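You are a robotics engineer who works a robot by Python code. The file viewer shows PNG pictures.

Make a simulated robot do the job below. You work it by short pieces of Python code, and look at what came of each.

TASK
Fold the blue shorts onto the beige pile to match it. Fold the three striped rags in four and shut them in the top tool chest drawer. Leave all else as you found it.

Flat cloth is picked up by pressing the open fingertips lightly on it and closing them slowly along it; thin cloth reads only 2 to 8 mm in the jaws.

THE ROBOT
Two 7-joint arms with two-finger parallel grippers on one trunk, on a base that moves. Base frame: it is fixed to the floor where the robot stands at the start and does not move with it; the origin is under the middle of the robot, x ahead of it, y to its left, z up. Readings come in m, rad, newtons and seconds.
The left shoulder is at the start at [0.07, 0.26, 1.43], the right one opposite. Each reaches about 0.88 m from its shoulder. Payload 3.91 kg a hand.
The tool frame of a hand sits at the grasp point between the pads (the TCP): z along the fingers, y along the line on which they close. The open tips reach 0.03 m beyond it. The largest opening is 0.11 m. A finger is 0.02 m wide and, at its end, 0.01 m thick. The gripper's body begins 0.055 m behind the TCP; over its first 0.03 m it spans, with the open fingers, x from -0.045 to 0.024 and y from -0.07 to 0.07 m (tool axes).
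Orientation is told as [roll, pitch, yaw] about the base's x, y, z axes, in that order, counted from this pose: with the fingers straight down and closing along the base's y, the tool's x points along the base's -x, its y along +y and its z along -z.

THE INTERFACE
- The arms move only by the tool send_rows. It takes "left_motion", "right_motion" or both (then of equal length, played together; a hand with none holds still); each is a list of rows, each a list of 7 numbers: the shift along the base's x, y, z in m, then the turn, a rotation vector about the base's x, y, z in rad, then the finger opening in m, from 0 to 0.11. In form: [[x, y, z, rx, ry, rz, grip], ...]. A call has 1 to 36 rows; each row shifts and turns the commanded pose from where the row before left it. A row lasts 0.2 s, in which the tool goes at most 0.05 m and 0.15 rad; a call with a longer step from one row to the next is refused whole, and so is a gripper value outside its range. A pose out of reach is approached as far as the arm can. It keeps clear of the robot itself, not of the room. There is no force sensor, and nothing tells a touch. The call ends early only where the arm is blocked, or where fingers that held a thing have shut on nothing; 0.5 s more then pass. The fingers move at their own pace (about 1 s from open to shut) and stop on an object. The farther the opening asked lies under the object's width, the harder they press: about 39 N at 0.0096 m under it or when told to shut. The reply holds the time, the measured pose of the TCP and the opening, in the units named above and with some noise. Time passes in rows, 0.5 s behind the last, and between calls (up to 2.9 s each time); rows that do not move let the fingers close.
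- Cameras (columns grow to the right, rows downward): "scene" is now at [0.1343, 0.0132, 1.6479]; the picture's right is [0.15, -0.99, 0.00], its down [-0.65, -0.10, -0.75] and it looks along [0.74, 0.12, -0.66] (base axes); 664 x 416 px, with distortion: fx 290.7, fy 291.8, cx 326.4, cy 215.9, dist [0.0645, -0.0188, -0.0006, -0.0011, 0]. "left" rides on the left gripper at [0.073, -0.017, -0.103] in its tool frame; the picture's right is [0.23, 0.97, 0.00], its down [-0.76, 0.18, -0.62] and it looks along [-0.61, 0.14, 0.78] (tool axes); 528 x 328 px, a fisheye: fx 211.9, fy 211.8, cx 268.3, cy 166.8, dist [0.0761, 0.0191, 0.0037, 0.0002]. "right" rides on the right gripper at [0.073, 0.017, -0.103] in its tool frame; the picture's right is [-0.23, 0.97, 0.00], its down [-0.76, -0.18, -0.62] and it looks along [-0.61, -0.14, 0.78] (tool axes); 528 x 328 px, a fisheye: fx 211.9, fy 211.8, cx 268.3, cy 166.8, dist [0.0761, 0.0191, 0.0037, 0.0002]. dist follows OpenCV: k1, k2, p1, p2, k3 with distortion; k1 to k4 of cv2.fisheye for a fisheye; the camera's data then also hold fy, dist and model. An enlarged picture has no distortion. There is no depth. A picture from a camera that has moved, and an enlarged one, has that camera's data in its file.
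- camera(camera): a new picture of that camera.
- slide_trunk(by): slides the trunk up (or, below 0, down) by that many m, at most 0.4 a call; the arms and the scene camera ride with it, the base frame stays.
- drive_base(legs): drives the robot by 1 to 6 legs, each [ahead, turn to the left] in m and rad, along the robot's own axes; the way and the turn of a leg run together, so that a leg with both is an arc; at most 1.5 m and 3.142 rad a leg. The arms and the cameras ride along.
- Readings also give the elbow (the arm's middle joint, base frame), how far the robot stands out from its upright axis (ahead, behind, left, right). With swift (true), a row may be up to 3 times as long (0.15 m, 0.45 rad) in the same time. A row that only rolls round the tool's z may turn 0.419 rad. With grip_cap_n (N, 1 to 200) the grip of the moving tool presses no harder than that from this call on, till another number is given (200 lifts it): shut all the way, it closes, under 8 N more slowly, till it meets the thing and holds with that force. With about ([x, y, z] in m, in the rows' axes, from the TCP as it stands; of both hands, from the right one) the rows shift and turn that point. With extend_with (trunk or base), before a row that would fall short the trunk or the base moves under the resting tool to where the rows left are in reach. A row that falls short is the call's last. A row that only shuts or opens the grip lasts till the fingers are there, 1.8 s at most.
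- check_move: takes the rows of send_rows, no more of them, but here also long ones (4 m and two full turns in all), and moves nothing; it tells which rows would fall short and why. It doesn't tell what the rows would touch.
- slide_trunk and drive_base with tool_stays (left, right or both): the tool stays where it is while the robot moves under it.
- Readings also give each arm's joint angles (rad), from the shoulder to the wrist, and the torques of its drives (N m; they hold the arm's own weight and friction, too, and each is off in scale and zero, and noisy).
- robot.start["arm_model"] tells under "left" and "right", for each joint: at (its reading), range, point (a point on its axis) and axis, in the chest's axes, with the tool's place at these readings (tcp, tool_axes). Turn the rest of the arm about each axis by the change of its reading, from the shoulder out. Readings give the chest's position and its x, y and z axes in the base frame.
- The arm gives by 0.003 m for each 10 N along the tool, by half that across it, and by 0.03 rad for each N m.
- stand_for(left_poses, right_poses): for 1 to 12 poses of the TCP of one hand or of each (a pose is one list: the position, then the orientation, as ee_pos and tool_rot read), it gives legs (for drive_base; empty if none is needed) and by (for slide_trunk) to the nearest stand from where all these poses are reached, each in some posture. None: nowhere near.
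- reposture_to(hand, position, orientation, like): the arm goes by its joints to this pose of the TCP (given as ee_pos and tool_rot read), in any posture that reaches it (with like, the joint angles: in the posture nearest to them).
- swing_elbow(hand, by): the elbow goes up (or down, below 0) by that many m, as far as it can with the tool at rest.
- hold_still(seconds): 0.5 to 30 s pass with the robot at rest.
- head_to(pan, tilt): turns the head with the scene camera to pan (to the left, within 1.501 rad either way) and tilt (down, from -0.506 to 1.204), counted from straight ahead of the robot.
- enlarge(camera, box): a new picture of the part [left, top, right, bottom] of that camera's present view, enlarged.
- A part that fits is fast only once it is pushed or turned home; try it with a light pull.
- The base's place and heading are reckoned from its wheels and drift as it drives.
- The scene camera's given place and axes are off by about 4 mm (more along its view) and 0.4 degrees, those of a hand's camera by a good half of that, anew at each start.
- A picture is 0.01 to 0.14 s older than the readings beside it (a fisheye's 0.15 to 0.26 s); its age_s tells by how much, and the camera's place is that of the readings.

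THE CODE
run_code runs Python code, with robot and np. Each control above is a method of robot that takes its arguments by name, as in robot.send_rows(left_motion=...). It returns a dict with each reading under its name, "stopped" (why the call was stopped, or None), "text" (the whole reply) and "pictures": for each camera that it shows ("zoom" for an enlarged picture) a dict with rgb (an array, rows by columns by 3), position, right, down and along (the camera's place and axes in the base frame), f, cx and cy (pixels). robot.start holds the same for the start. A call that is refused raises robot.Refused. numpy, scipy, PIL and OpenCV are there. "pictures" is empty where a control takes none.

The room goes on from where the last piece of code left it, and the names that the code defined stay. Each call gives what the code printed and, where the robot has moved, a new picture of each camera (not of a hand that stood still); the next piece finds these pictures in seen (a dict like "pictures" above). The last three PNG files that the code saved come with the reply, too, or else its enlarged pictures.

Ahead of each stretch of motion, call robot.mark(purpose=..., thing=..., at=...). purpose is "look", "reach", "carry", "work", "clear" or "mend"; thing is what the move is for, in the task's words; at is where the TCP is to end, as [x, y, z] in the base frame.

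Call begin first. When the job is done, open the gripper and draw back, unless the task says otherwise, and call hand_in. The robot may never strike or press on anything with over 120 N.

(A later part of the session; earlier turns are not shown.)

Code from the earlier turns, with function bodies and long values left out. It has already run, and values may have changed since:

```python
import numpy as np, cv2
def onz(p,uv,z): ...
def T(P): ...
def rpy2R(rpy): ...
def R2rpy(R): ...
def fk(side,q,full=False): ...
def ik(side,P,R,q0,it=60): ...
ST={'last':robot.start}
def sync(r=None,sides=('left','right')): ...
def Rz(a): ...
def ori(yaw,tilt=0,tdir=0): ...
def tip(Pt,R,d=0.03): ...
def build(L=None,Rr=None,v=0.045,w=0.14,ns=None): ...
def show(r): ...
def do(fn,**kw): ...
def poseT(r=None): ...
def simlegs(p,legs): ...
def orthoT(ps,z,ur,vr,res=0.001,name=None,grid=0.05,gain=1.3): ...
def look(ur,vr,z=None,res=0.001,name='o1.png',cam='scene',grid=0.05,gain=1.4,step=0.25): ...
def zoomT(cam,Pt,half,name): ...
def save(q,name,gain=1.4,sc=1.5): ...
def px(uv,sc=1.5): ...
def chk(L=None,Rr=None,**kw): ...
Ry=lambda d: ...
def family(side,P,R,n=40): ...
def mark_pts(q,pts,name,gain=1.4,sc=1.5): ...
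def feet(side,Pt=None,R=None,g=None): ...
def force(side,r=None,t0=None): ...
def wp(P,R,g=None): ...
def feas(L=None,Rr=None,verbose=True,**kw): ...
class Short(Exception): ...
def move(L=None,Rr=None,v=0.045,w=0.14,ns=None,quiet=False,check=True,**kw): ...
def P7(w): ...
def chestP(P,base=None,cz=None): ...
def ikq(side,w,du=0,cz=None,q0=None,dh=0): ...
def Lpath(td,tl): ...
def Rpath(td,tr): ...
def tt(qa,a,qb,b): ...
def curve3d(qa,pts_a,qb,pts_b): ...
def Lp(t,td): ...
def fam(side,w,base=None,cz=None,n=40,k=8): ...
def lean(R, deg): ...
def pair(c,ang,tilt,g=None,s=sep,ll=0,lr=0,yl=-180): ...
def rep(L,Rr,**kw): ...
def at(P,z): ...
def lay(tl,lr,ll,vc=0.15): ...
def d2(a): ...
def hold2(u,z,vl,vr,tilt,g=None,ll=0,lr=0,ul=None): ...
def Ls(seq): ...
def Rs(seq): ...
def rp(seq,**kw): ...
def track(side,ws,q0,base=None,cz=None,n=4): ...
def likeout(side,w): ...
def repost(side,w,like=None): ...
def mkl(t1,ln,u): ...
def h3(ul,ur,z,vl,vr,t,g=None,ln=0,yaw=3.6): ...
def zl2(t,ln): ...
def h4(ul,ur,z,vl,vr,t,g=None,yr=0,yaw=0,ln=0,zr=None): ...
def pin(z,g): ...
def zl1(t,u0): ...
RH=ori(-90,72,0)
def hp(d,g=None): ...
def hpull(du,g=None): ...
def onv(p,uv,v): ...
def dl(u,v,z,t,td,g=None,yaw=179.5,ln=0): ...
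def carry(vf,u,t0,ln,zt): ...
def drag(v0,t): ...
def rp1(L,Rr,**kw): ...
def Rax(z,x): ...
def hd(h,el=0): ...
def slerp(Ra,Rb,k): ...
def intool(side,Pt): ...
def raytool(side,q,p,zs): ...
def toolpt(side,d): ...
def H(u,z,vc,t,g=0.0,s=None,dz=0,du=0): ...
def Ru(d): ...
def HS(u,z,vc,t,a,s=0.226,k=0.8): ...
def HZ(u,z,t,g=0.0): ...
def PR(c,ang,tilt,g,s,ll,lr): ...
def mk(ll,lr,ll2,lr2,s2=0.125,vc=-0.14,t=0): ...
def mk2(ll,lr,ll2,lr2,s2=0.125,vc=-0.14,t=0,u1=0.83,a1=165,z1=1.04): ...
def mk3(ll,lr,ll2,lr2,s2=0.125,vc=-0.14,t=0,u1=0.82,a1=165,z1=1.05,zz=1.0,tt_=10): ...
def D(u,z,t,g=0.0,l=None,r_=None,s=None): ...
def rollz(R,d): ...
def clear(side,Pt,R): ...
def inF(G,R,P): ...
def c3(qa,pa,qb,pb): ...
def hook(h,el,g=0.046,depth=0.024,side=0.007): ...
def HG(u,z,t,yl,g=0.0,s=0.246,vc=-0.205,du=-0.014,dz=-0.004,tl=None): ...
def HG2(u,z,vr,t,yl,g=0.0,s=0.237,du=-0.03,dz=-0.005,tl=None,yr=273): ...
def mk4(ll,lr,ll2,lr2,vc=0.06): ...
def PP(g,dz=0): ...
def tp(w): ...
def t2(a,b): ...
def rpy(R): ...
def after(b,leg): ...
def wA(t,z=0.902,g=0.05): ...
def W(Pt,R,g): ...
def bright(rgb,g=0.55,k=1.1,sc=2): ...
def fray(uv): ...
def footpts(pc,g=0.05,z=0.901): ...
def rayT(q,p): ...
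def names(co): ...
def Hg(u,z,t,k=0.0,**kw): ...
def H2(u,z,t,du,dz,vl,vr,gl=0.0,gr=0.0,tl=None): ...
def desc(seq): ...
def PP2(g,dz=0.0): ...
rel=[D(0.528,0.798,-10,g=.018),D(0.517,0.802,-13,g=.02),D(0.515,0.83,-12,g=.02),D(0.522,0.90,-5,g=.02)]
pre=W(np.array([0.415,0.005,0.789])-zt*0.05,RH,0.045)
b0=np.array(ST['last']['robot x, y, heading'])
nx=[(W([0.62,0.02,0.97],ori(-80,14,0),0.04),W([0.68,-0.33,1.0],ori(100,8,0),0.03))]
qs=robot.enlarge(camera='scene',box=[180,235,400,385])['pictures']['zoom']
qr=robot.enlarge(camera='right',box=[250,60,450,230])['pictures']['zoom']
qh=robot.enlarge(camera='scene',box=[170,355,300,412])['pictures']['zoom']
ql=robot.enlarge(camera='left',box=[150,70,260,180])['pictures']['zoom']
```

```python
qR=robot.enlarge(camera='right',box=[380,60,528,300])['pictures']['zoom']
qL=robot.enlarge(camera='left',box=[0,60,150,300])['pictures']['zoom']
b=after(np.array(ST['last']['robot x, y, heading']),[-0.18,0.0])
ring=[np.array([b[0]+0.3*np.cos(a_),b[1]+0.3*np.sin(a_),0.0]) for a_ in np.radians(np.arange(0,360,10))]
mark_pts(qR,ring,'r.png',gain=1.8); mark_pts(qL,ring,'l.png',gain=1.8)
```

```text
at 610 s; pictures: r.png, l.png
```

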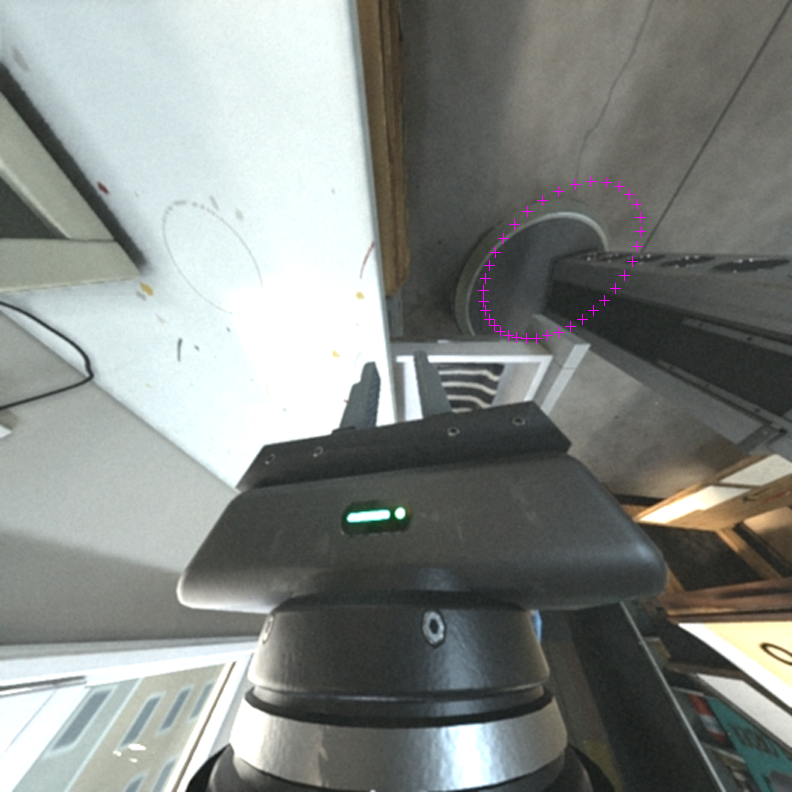

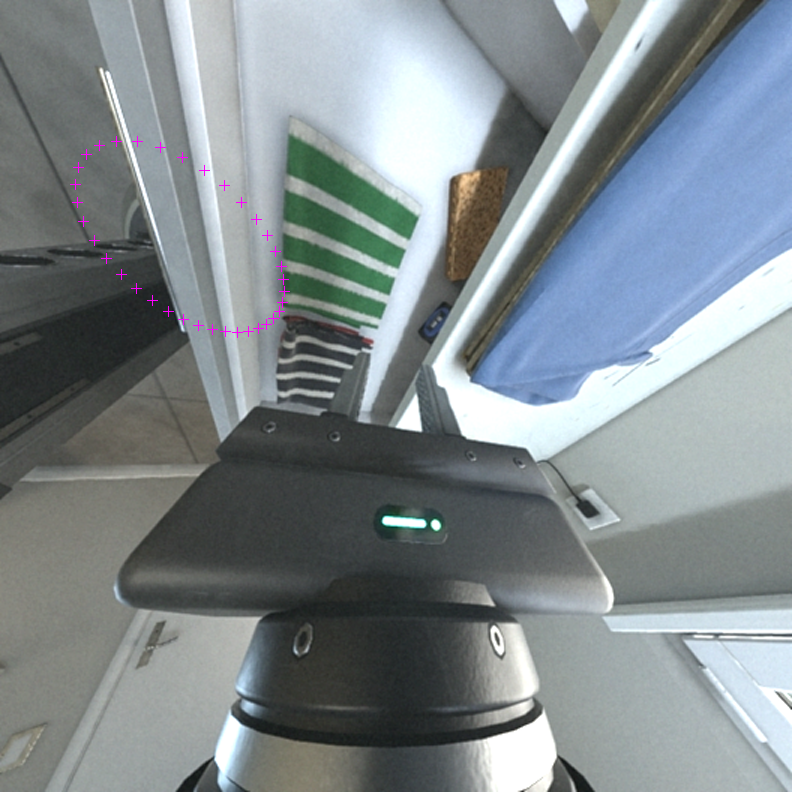

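```python
robot.mark(purpose="reach",thing="top tool chest drawer",at=[float(x) for x in hpull(0.34,0.045)[0]])
r=do('drive_base',legs=[[-0.18,0.0]]); print(poseT())
zt=np.array([np.sin(np.radians(72)),0,-np.cos(np.radians(72))])
tail=[pre,hpull(0.34,0.045),hpull(0.17,0.045),hpull(0,0.045)]
cands={
 'a':[W([0.34,0.005,0.90],ori(-90,35,0),0.045),W([0.335,0.005,0.83],ori(-90,55,0),0.045)],
 'b':[W([0.31,0.02,0.92],ori(-90,10,0),0.045),W([0.29,0.02,0.80],ori(-90,15,0),0.045),W([0.32,0.01,0.79],ori(-90,45,0),0.045)],
 'c':[W([0.32,0.10,0.93],ori(-90,10,0),0.045),W([0.28,0.10,0.80],ori(-90,20,0),0.045),W([0.32,0.05,0.79],ori(-90,50,0),0.045)],
}
for k_,v_ in cands.items():
    print(k_, feas(v_+tail,None))
```

```text
t=611.5 stopped=None base=[0.1313, -0.2442, 0.392] chestz=1.349
 left tipT=[ 0.4447 -0.0191  0.9712] err=[0. 0. 0.] gap=0.0403 q=[ 1.6   0.39 -2.04  2.32 -1.23 -0.52  1.84] elbowT=[0.43 0.19 1.35]
 right tipT=[ 0.5049 -0.3679  1.001 ] err=[0. 0. 0.] gap=0.0298 q=[ 1.77  0.36 -2.12  2.34 -1.17 -0.3   1.93] elbowT=[ 0.58 -0.54  1.4 ]
[ 0.0831 -0.2645  0.203 ]
20 rows; left hand would fall short: row 3, 4, 5, 6, 7, 8, 9, 10 (row 3: joint 3, 4, 5 at its end (1 is at the shoulder); short by 0.023 m and 0.07 rad; another posture of the arm reaches the last pose; with extend_with the robot looks for a place from which the rows are in reach)
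a False
25 rows; left hand would fall short: row 4, 9, 10, 11, 12 (row 4: joint 3, 4 at its end (1 is at the shoulder); short by 0.025 m and 0.035 rad; another posture of the arm reaches the last pose; with extend_with the robot looks for a place from which the rows are in reach)
b False
c True
at 612 s; pictures: scene, right, left
```

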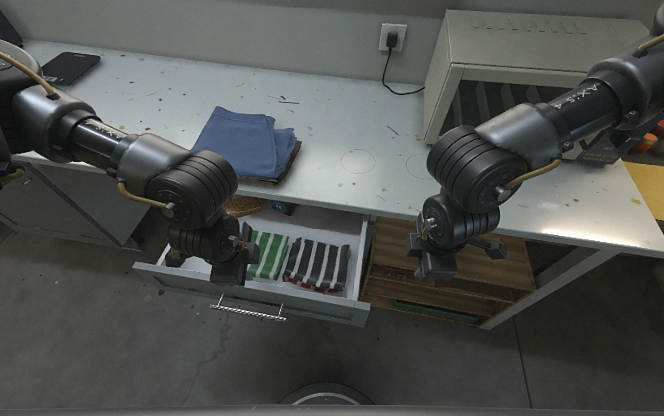

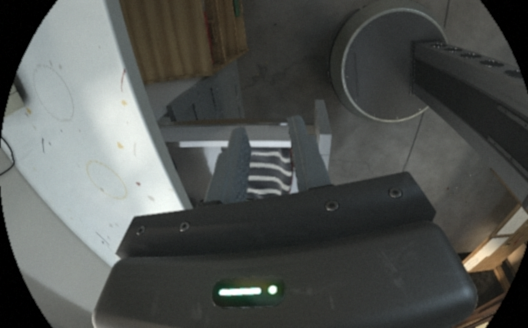

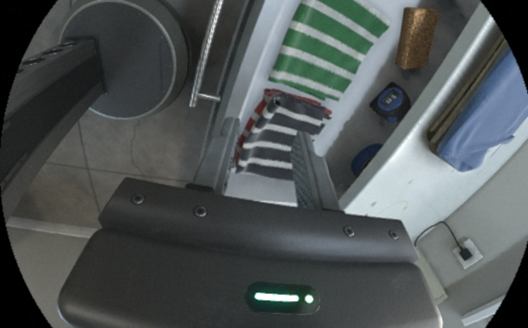

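```python
cands={
 'd':[W([0.35,0.07,0.92],ori(-90,15,0),0.045),W([0.315,0.07,0.82],ori(-90,35,0),0.045)],
 'e':[W([0.34,0.09,0.92],ori(-90,12,0),0.045),W([0.31,0.08,0.81],ori(-90,30,0),0.045),W([0.335,0.03,0.80],ori(-90,58,0),0.045)],
 'f':[W([0.35,0.11,0.92],ori(-90,15,0),0.045),W([0.32,0.09,0.82],ori(-90,38,0),0.045)],
}
for k_,v_ in cands.items():
    print(k_, feas(v_+tail,None))
qh=robot.enlarge(camera='scene',box=[195,275,305,335])['pictures']['zoom']; bright(qh['rgb'],0.65,1.1,1.5).save('h.png')
ql=robot.enlarge(camera='left',box=[150,0,270,120])['pictures']['zoom']; bright(ql['rgb'],0.6,1.15,1.5).save('l.png')
```

```text
d True
e True
f True
at 612 s; pictures: scene, h.png, l.png
```

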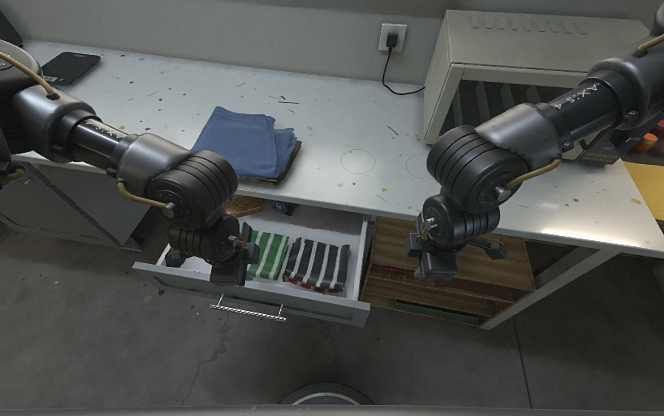

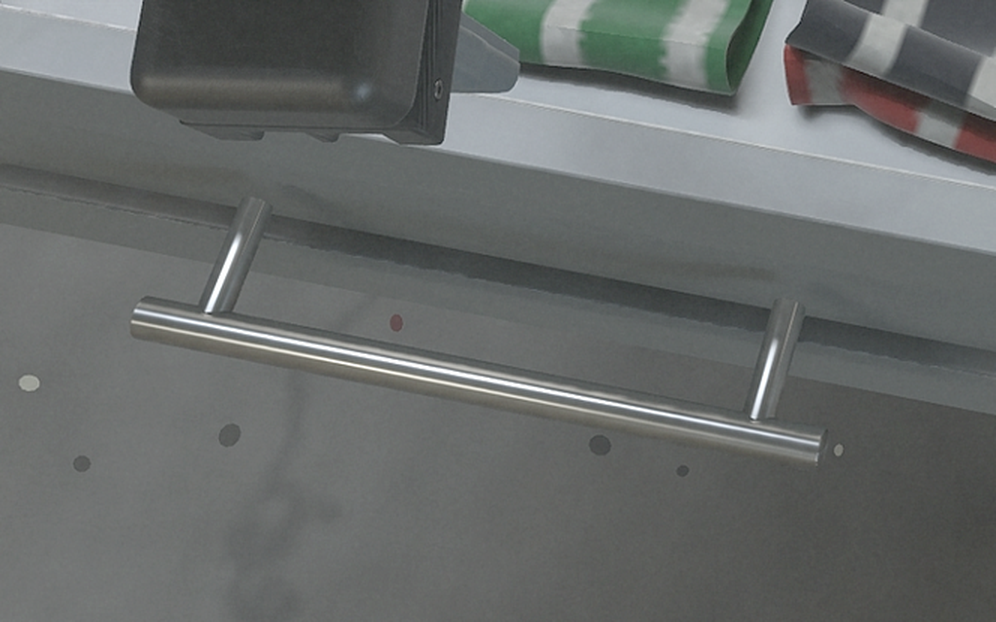

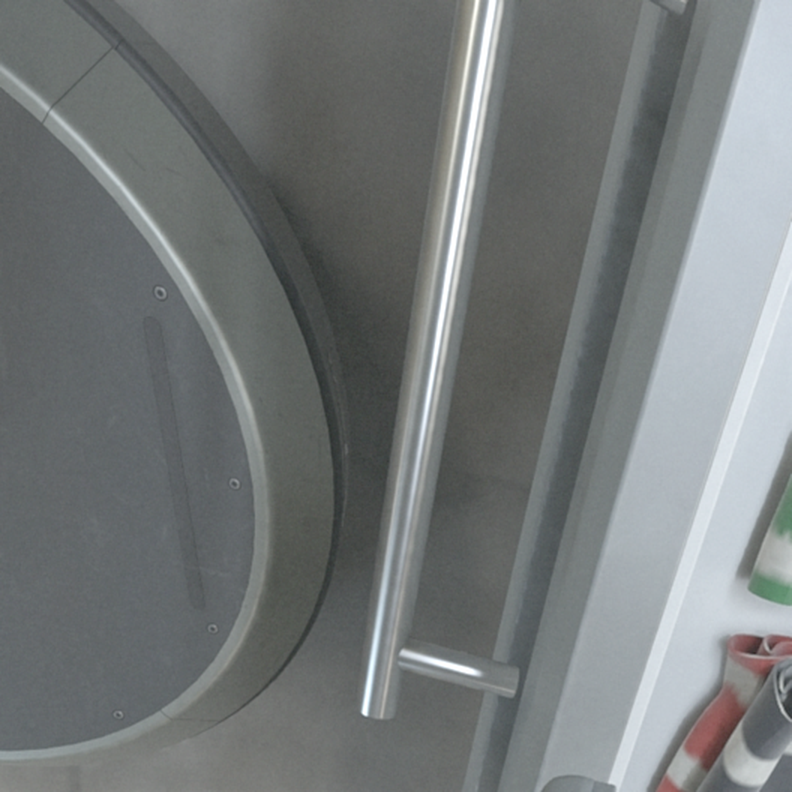

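```python
e1=tt(qh,(823,447),ql,(378,713)); p1=tt(qh,(791,306),ql,(512,681))
for p in [(136,317),(823,447)]: print(np.round(T(onz(qh,px(p),0.795)),4))
seqh=cands['d']+[W(np.array([0.413,0.005,0.789])-zt*0.05,RH,0.045)]
r=move(seqh,None,v=0.04,w=0.12)
ql=robot.enlarge(camera='left',box=[170,30,370,210])['pictures']['zoom']; bright(ql['rgb'],0.6,1.15,1.5).save('l.png')
qh=robot.enlarge(camera='scene',box=[175,265,325,375])['pictures']['zoom']; bright(qh['rgb'],0.65,1.1,1.5).save('h.png')
```

```text
[ 0.3967 -0.0968  0.7994] miss 0.0015
[ 0.4325 -0.0763  0.7981] miss 0.0001
[0.3928 0.1064 0.795 ]
[ 0.3972 -0.0957  0.795 ]
t=615.9 stopped=None base=[0.1314, -0.2441, 0.392] chestz=1.349
 left tipT=[0.3671 0.0065 0.8038] err=[ 0.0013  0.0018 -0.0006] gap=0.0434 q=[-0.13  0.63 -1.4   1.72  1.14 -0.1  -1.11] elbowT=[0.02 0.19 1.03]
 right tipT=[ 0.5066 -0.3676  1.0001] err=[ 0.0017  0.0007 -0.0009] gap=0.0298 q=[ 1.77  0.36 -2.12  2.34 -1.17 -0.3   1.93] elbowT=[ 0.58 -0.54  1.4 ]
at 616 s; pictures: scene, left, l.png, h.png
```

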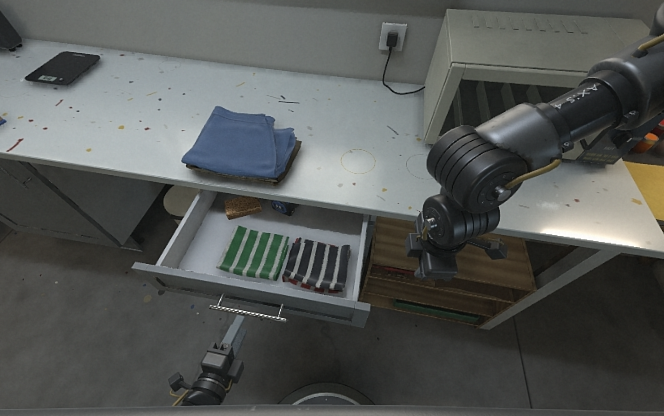

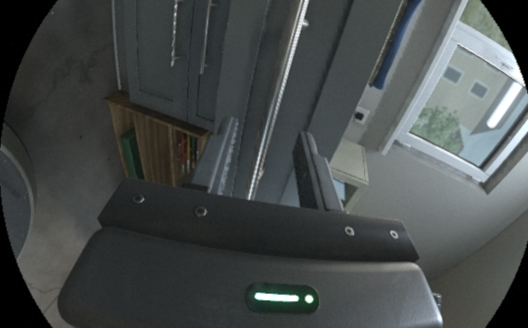

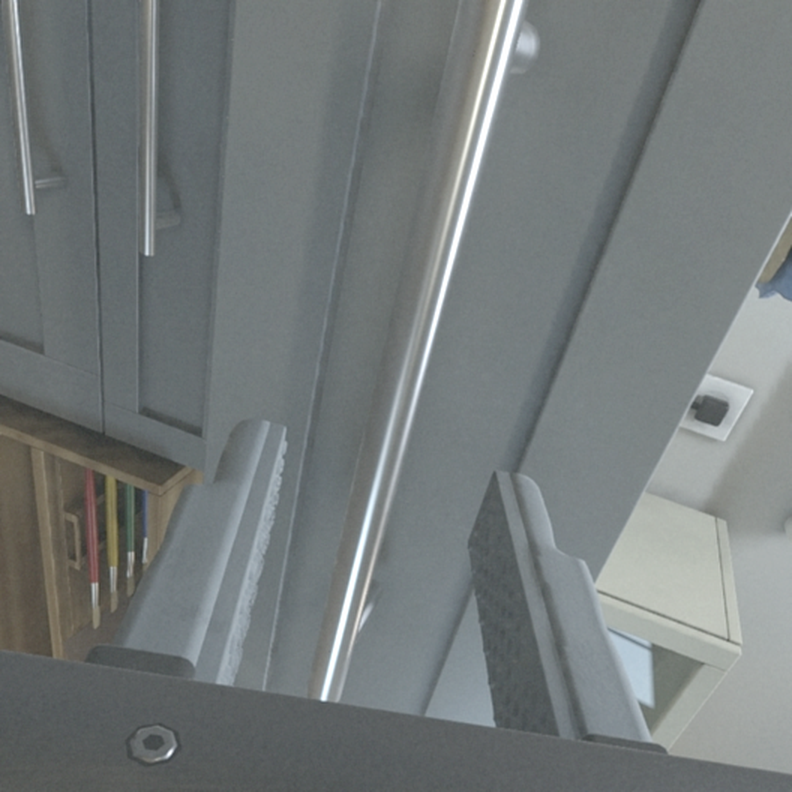

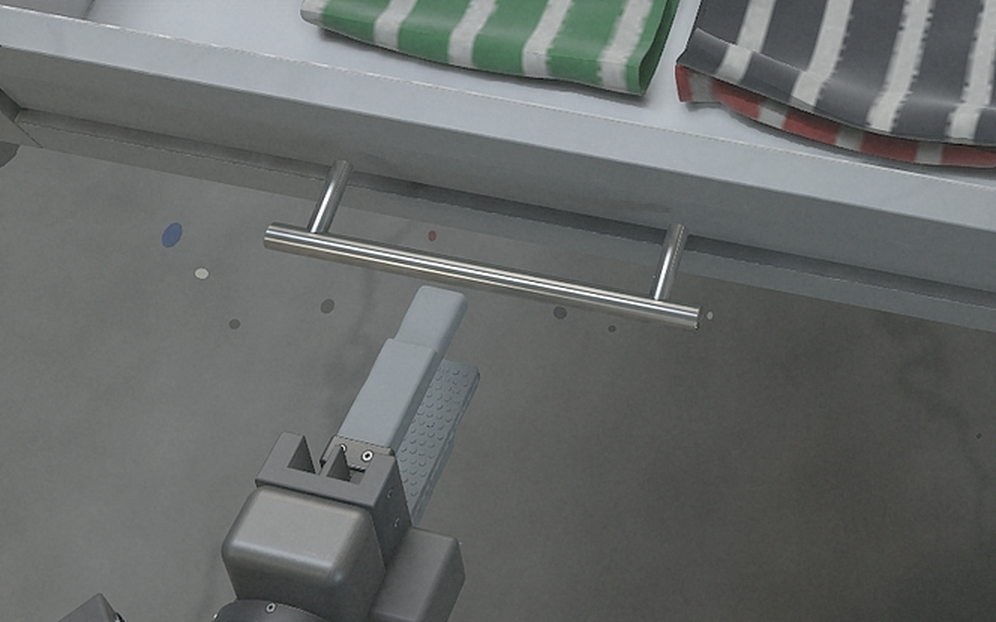

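```python
def HP(u,g): return W([u,0.005+0.004*(u-0.412)/0.34,0.7908],RH,g)
r=move([HP(0.411,0.045)],None,v=0.025,w=0.1,quiet=True)
r=move([HP(0.411,0.0)],None,v=0.025,w=0.1)
if r['left_finger_gap']>0.006:
    robot.mark(purpose="work",thing="top tool chest drawer",at=[float(x) for x in HP(0.753,0)[0]])
    seqp=[HP(0.43,0),HP(0.47,0),HP(0.68,0),HP(0.715,0),HP(0.74,0)]
    print(feas(seqp,None))
    r=move(seqp,None,v=0.025,w=0.1)
    ql=robot.enlarge(camera='left',box=[120,0,420,230])['pictures']['zoom']; bright(ql['rgb'],0.6,1.15,1.5).save('l.png')
```

```text
t=617.5 stopped=None base=[0.1314, -0.2441, 0.392] chestz=1.349
 left tipT=[0.4127 0.0068 0.7901] err=[ 0.0014  0.0021 -0.0006] gap=0.0115 q=[-0.04  0.59 -1.39  1.62  1.07 -0.15 -1.05] elbowT=[0.06 0.18 1.02]
 right tipT=[ 0.5066 -0.3676  1.0002] err=[ 0.0017  0.0007 -0.0008] gap=0.0298 q=[ 1.77  0.36 -2.12  2.34 -1.17 -0.3   1.93] elbowT=[ 0.58 -0.54  1.4 ]
True
t=621.2 stopped=None base=[0.1316, -0.2441, 0.39] chestz=1.349
 left tipT=[0.7477 0.0133 0.7902] err=[ 0.0067  0.006  -0.0007] gap=0.0115 q=[ 0.54  0.16 -1.16  0.74  0.49 -0.07 -0.69] elbowT=[0.29 0.08 1.03]
 right tipT=[ 0.5087 -0.3672  0.9993] err=[ 0.0038  0.0015 -0.0017] gap=0.0298 q=[ 1.77  0.36 -2.12  2.34 -1.17 -0.3   1.93] elbowT=[ 0.58 -0.54  1.4 ]
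at 621 s; pictures: scene, left, l.png
```

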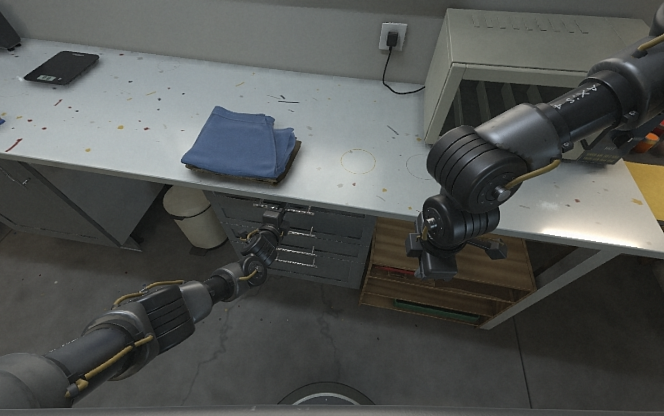

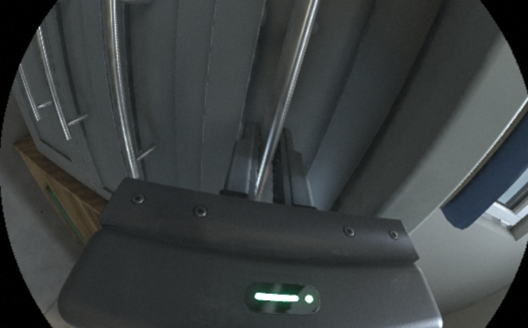

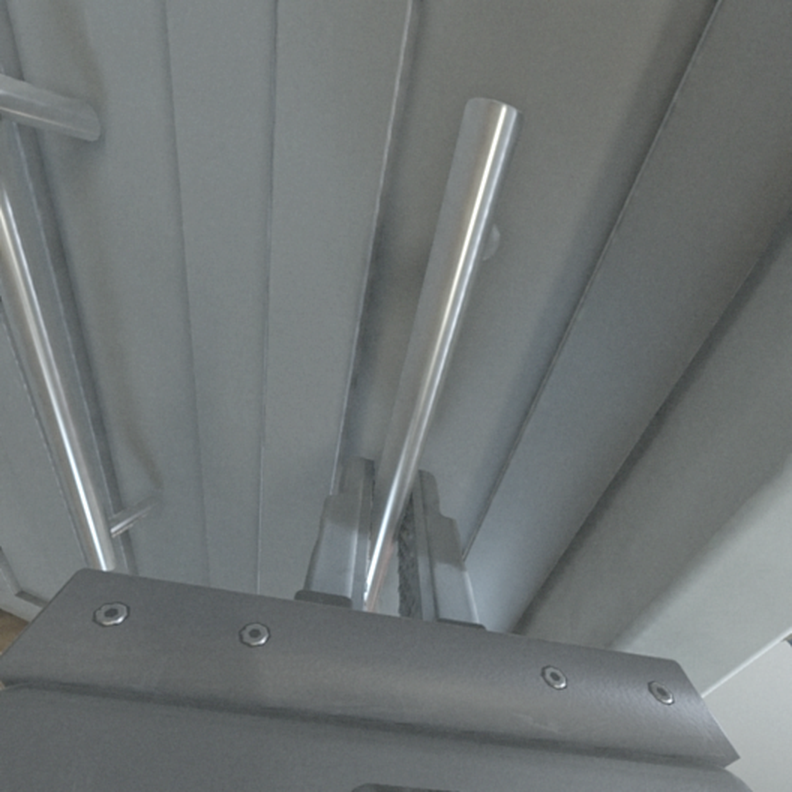

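```python
t0=np.array(ST['last']['left_joint torques'])
r=move([W([0.753,0.011,0.7908],RH,0)],None,v=0.007,w=0.1)
print(t0,r['left_joint torques'])
ql=robot.enlarge(camera='left',box=[120,0,420,230])['pictures']['zoom']; bright(ql['rgb'],0.6,1.15,1.5).save('l.png')
qh=robot.enlarge(camera='scene',box=[200,180,390,300])['pictures']['zoom']; bright(qh['rgb'],0.55,1.15,1.5).save('h.png')
```

```text
t=622.1 stopped=None base=[0.1312, -0.2442, 0.392] chestz=1.350
 left tipT=[0.7531 0.0134 0.7903] err=[-0.0004  0.0026 -0.0006] gap=0.0115 q=[ 0.56  0.13 -1.15  0.66  0.47 -0.04 -0.68] elbowT=[0.3  0.07 1.03]
 right tipT=[ 0.5057 -0.3674  1.0005] err=[ 0.0007  0.0007 -0.0005] gap=0.0298 q=[ 1.77  0.36 -2.12  2.34 -1.17 -0.31  1.93] elbowT=[ 0.58 -0.54  1.4 ]
[18.68 -2.6   1.95  4.85  1.34  1.13 -0.12] [26.09, -1.47, 3.2, 4.92, 2.93, 1.1, -0.18]
at 622 s; pictures: scene, left, l.png, h.png
```

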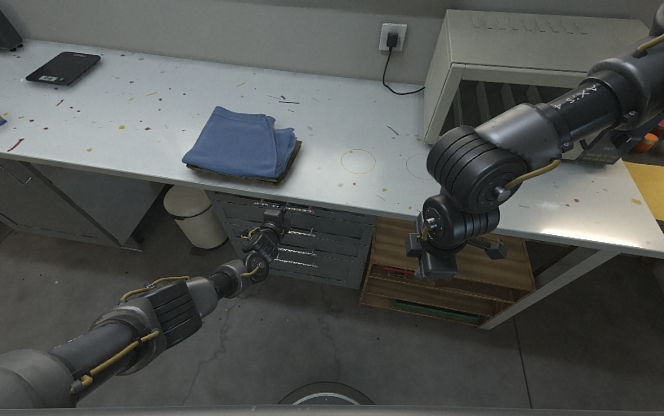

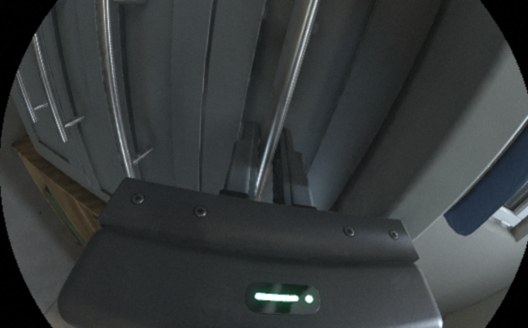

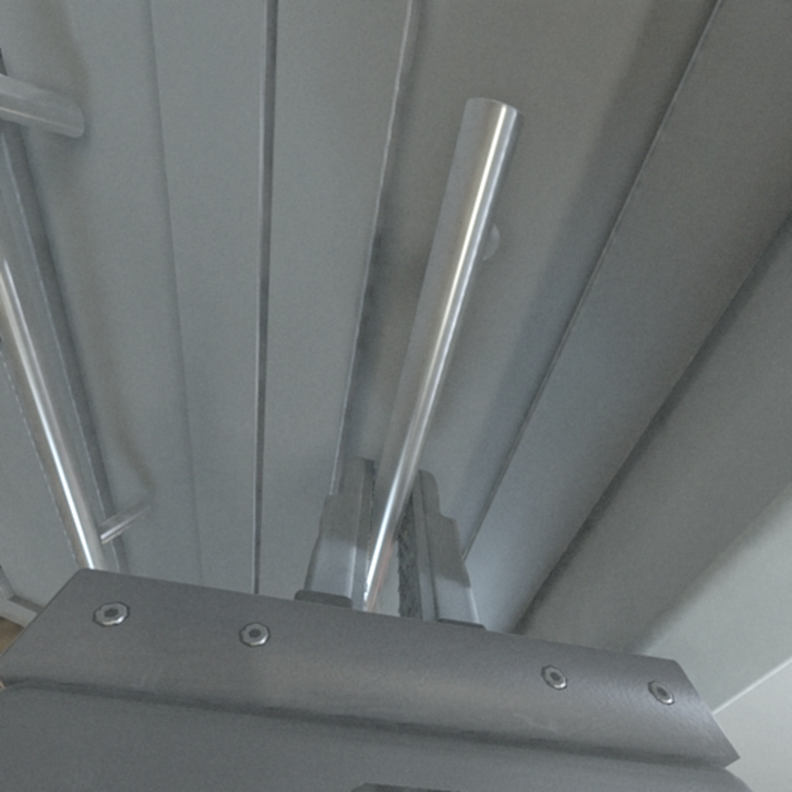

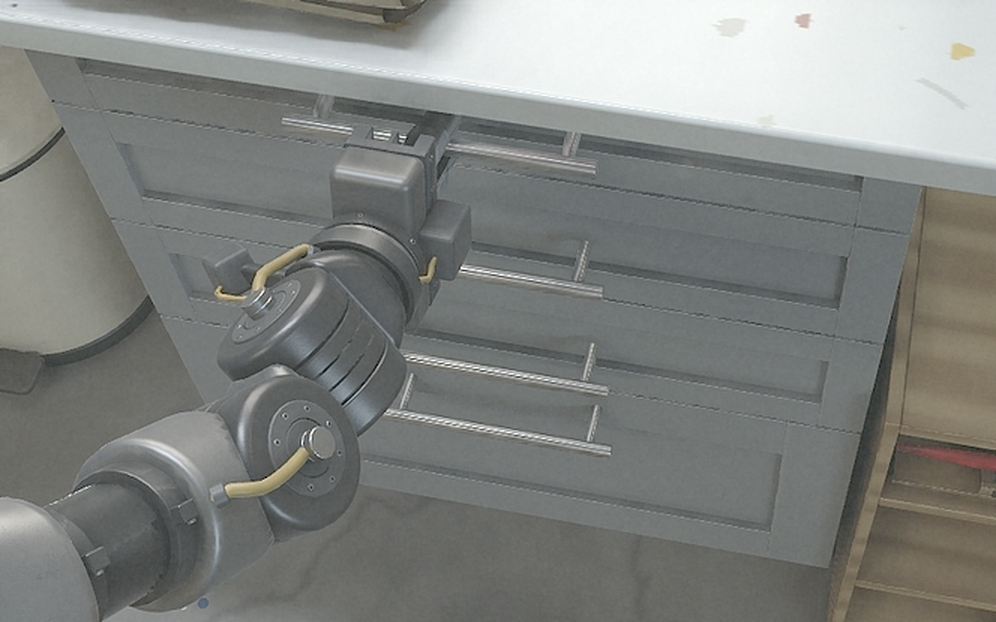

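```python
r=move([W([0.757,0.0125,0.7908],RH,0)],None,v=0.005,w=0.1)
print(r['left_joint torques'])
ql2=robot.enlarge(camera='left',box=[120,0,420,230])['pictures']['zoom']; bright(ql2['rgb'],0.6,1.15,1.5).save('l.png')
```

```text
t=622.6 stopped=None base=[0.1312, -0.2442, 0.392] chestz=1.350
 left tipT=[0.7531 0.0135 0.7902] err=[-0.004   0.0004 -0.0006] gap=0.0115 q=[ 0.56  0.12 -1.15  0.65  0.47 -0.03 -0.67] elbowT=[0.3  0.07 1.04]
 right tipT=[ 0.5046 -0.3678  1.0009] err=[-0.0003  0.0001 -0.0001] gap=0.0298 q=[ 1.77  0.36 -2.12  2.34 -1.17 -0.31  1.93] elbowT=[ 0.58 -0.54  1.4 ]
[31.36, -1.38, 4.46, 4.74, 3.45, 0.92, -0.14]
at 623 s; pictures: scene, l.png
```

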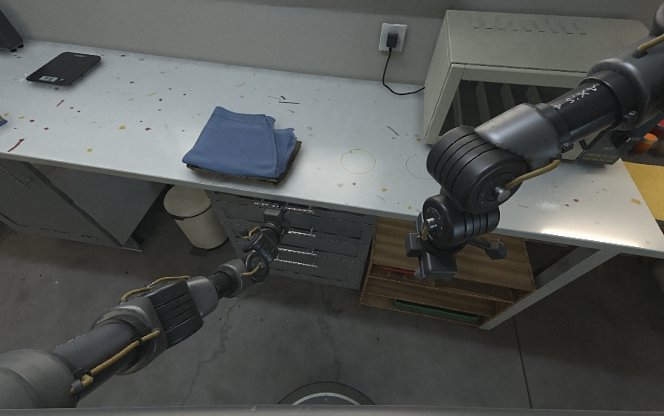

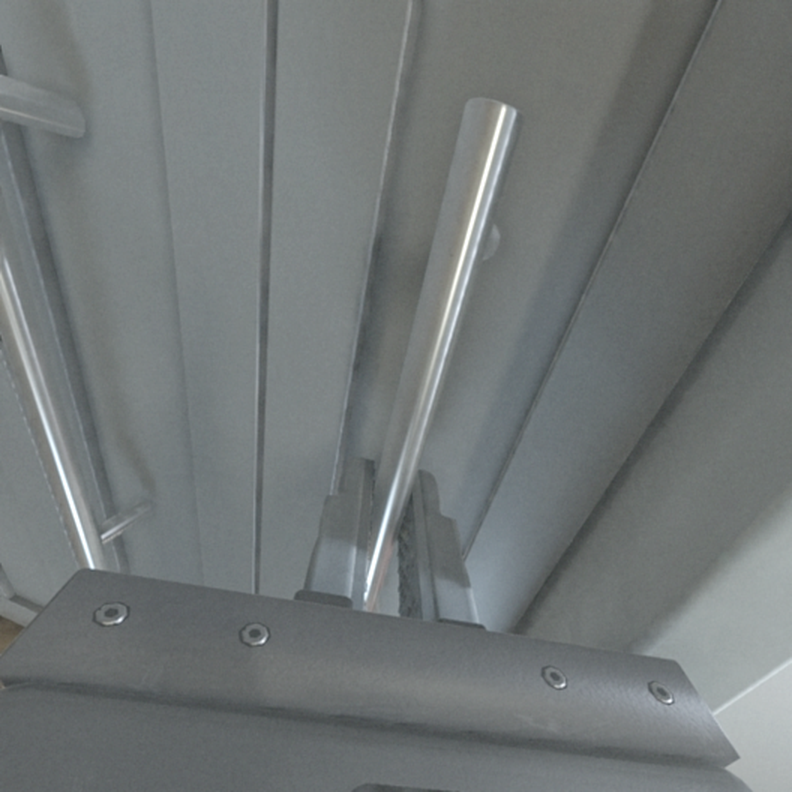

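```python
p0=np.array([0.7525,0.013,0.7908])
out_=[W(p0-zt*0.05,RH,0.045),W(p0-zt*0.17,RH,0.06)]
robot.mark(purpose="clear",thing="top tool chest drawer",at=[float(x) for x in out_[-1][0]])
r=move([W(p0,RH,0.045)],None,v=0.01,w=0.1,quiet=True)
print(r['left_finger_gap'])
if r['left_finger_gap']>0.03:
    r=move(out_,None,v=0.03,w=0.1)
qh=robot.enlarge(camera='scene',box=[200,180,390,300])['pictures']['zoom']; bright(qh['rgb'],0.55,1.15,1.5).save('h.png')
qp=robot.enlarge(camera='scene',box=[170,92,320,195])['pictures']['zoom']; bright(qp['rgb'],0.7,1.1,1.5).save('p.png')
```

```text
0.0446
t=625.4 stopped=None base=[0.1314, -0.2441, 0.392] chestz=1.350
 left tipT=[0.5924 0.015  0.8435] err=[0.0013 0.0022 0.0003] gap=0.0598 q=[ 0.28  0.52 -1.26  1.57  0.76 -0.4  -0.95] elbowT=[0.17 0.18 1.02]
 right tipT=[ 0.5063 -0.3675  1.0003] err=[ 0.0014  0.0007 -0.0007] gap=0.0298 q=[ 1.77  0.36 -2.12  2.34 -1.17 -0.3   1.93] elbowT=[ 0.58 -0.54  1.4 ]
at 625 s; pictures: scene, left, h.png, p.png
```

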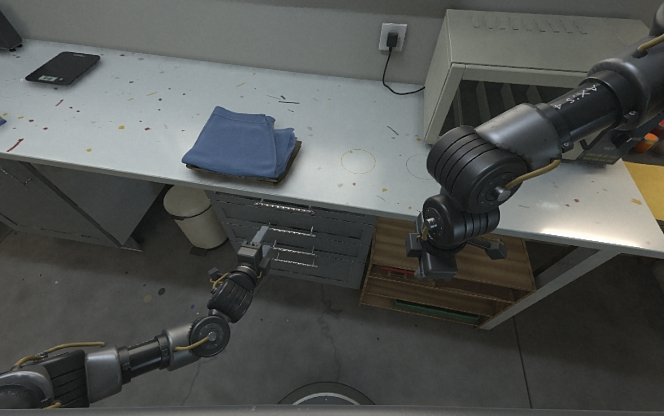

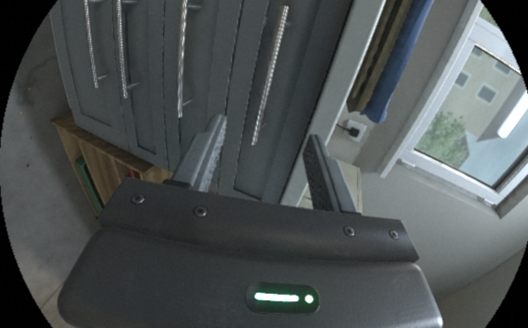

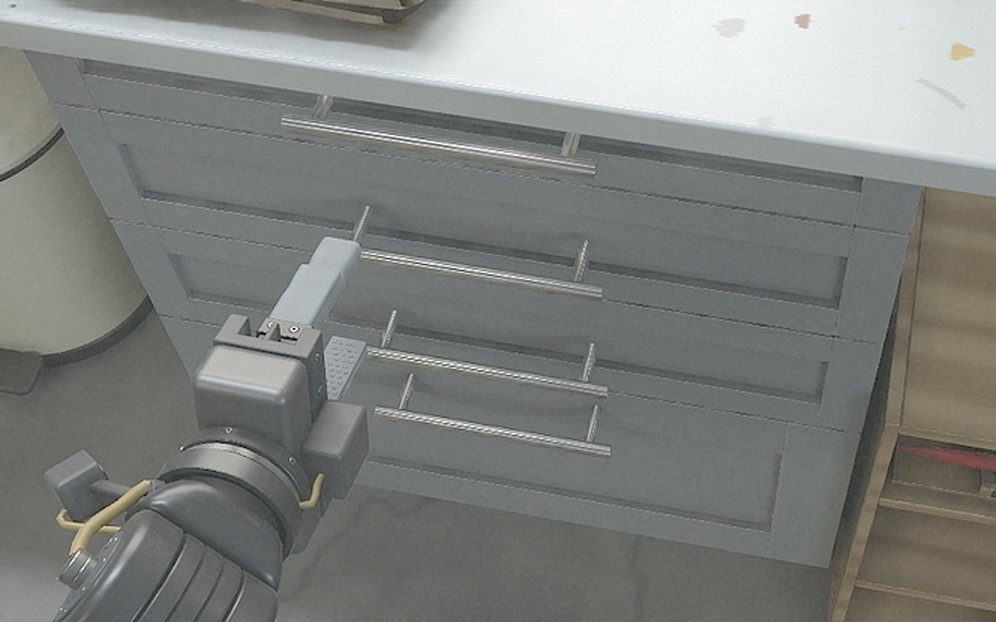

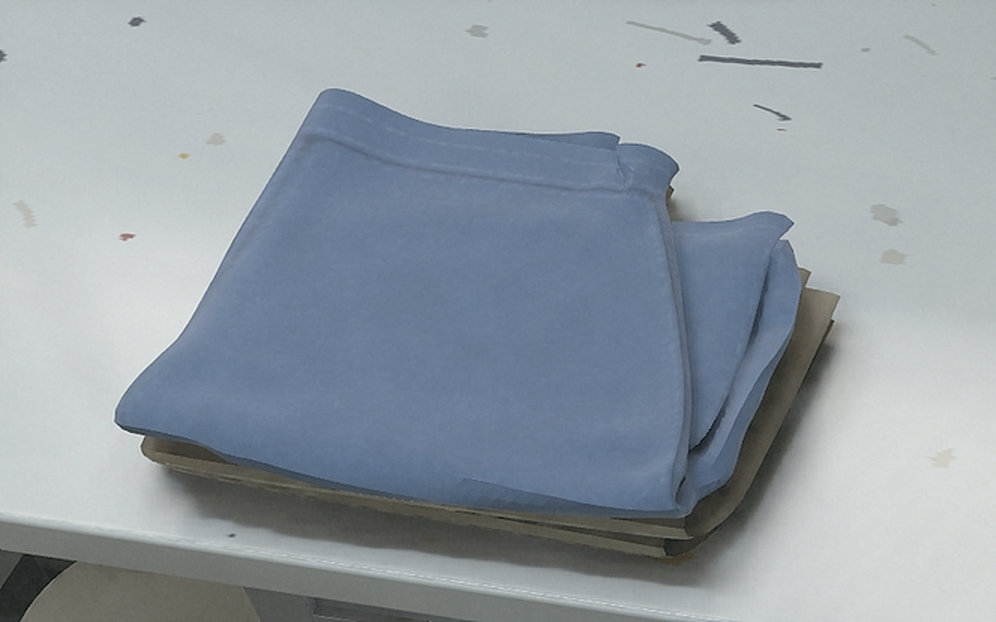

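Request:
hand_in()

```text
Handed in.
```

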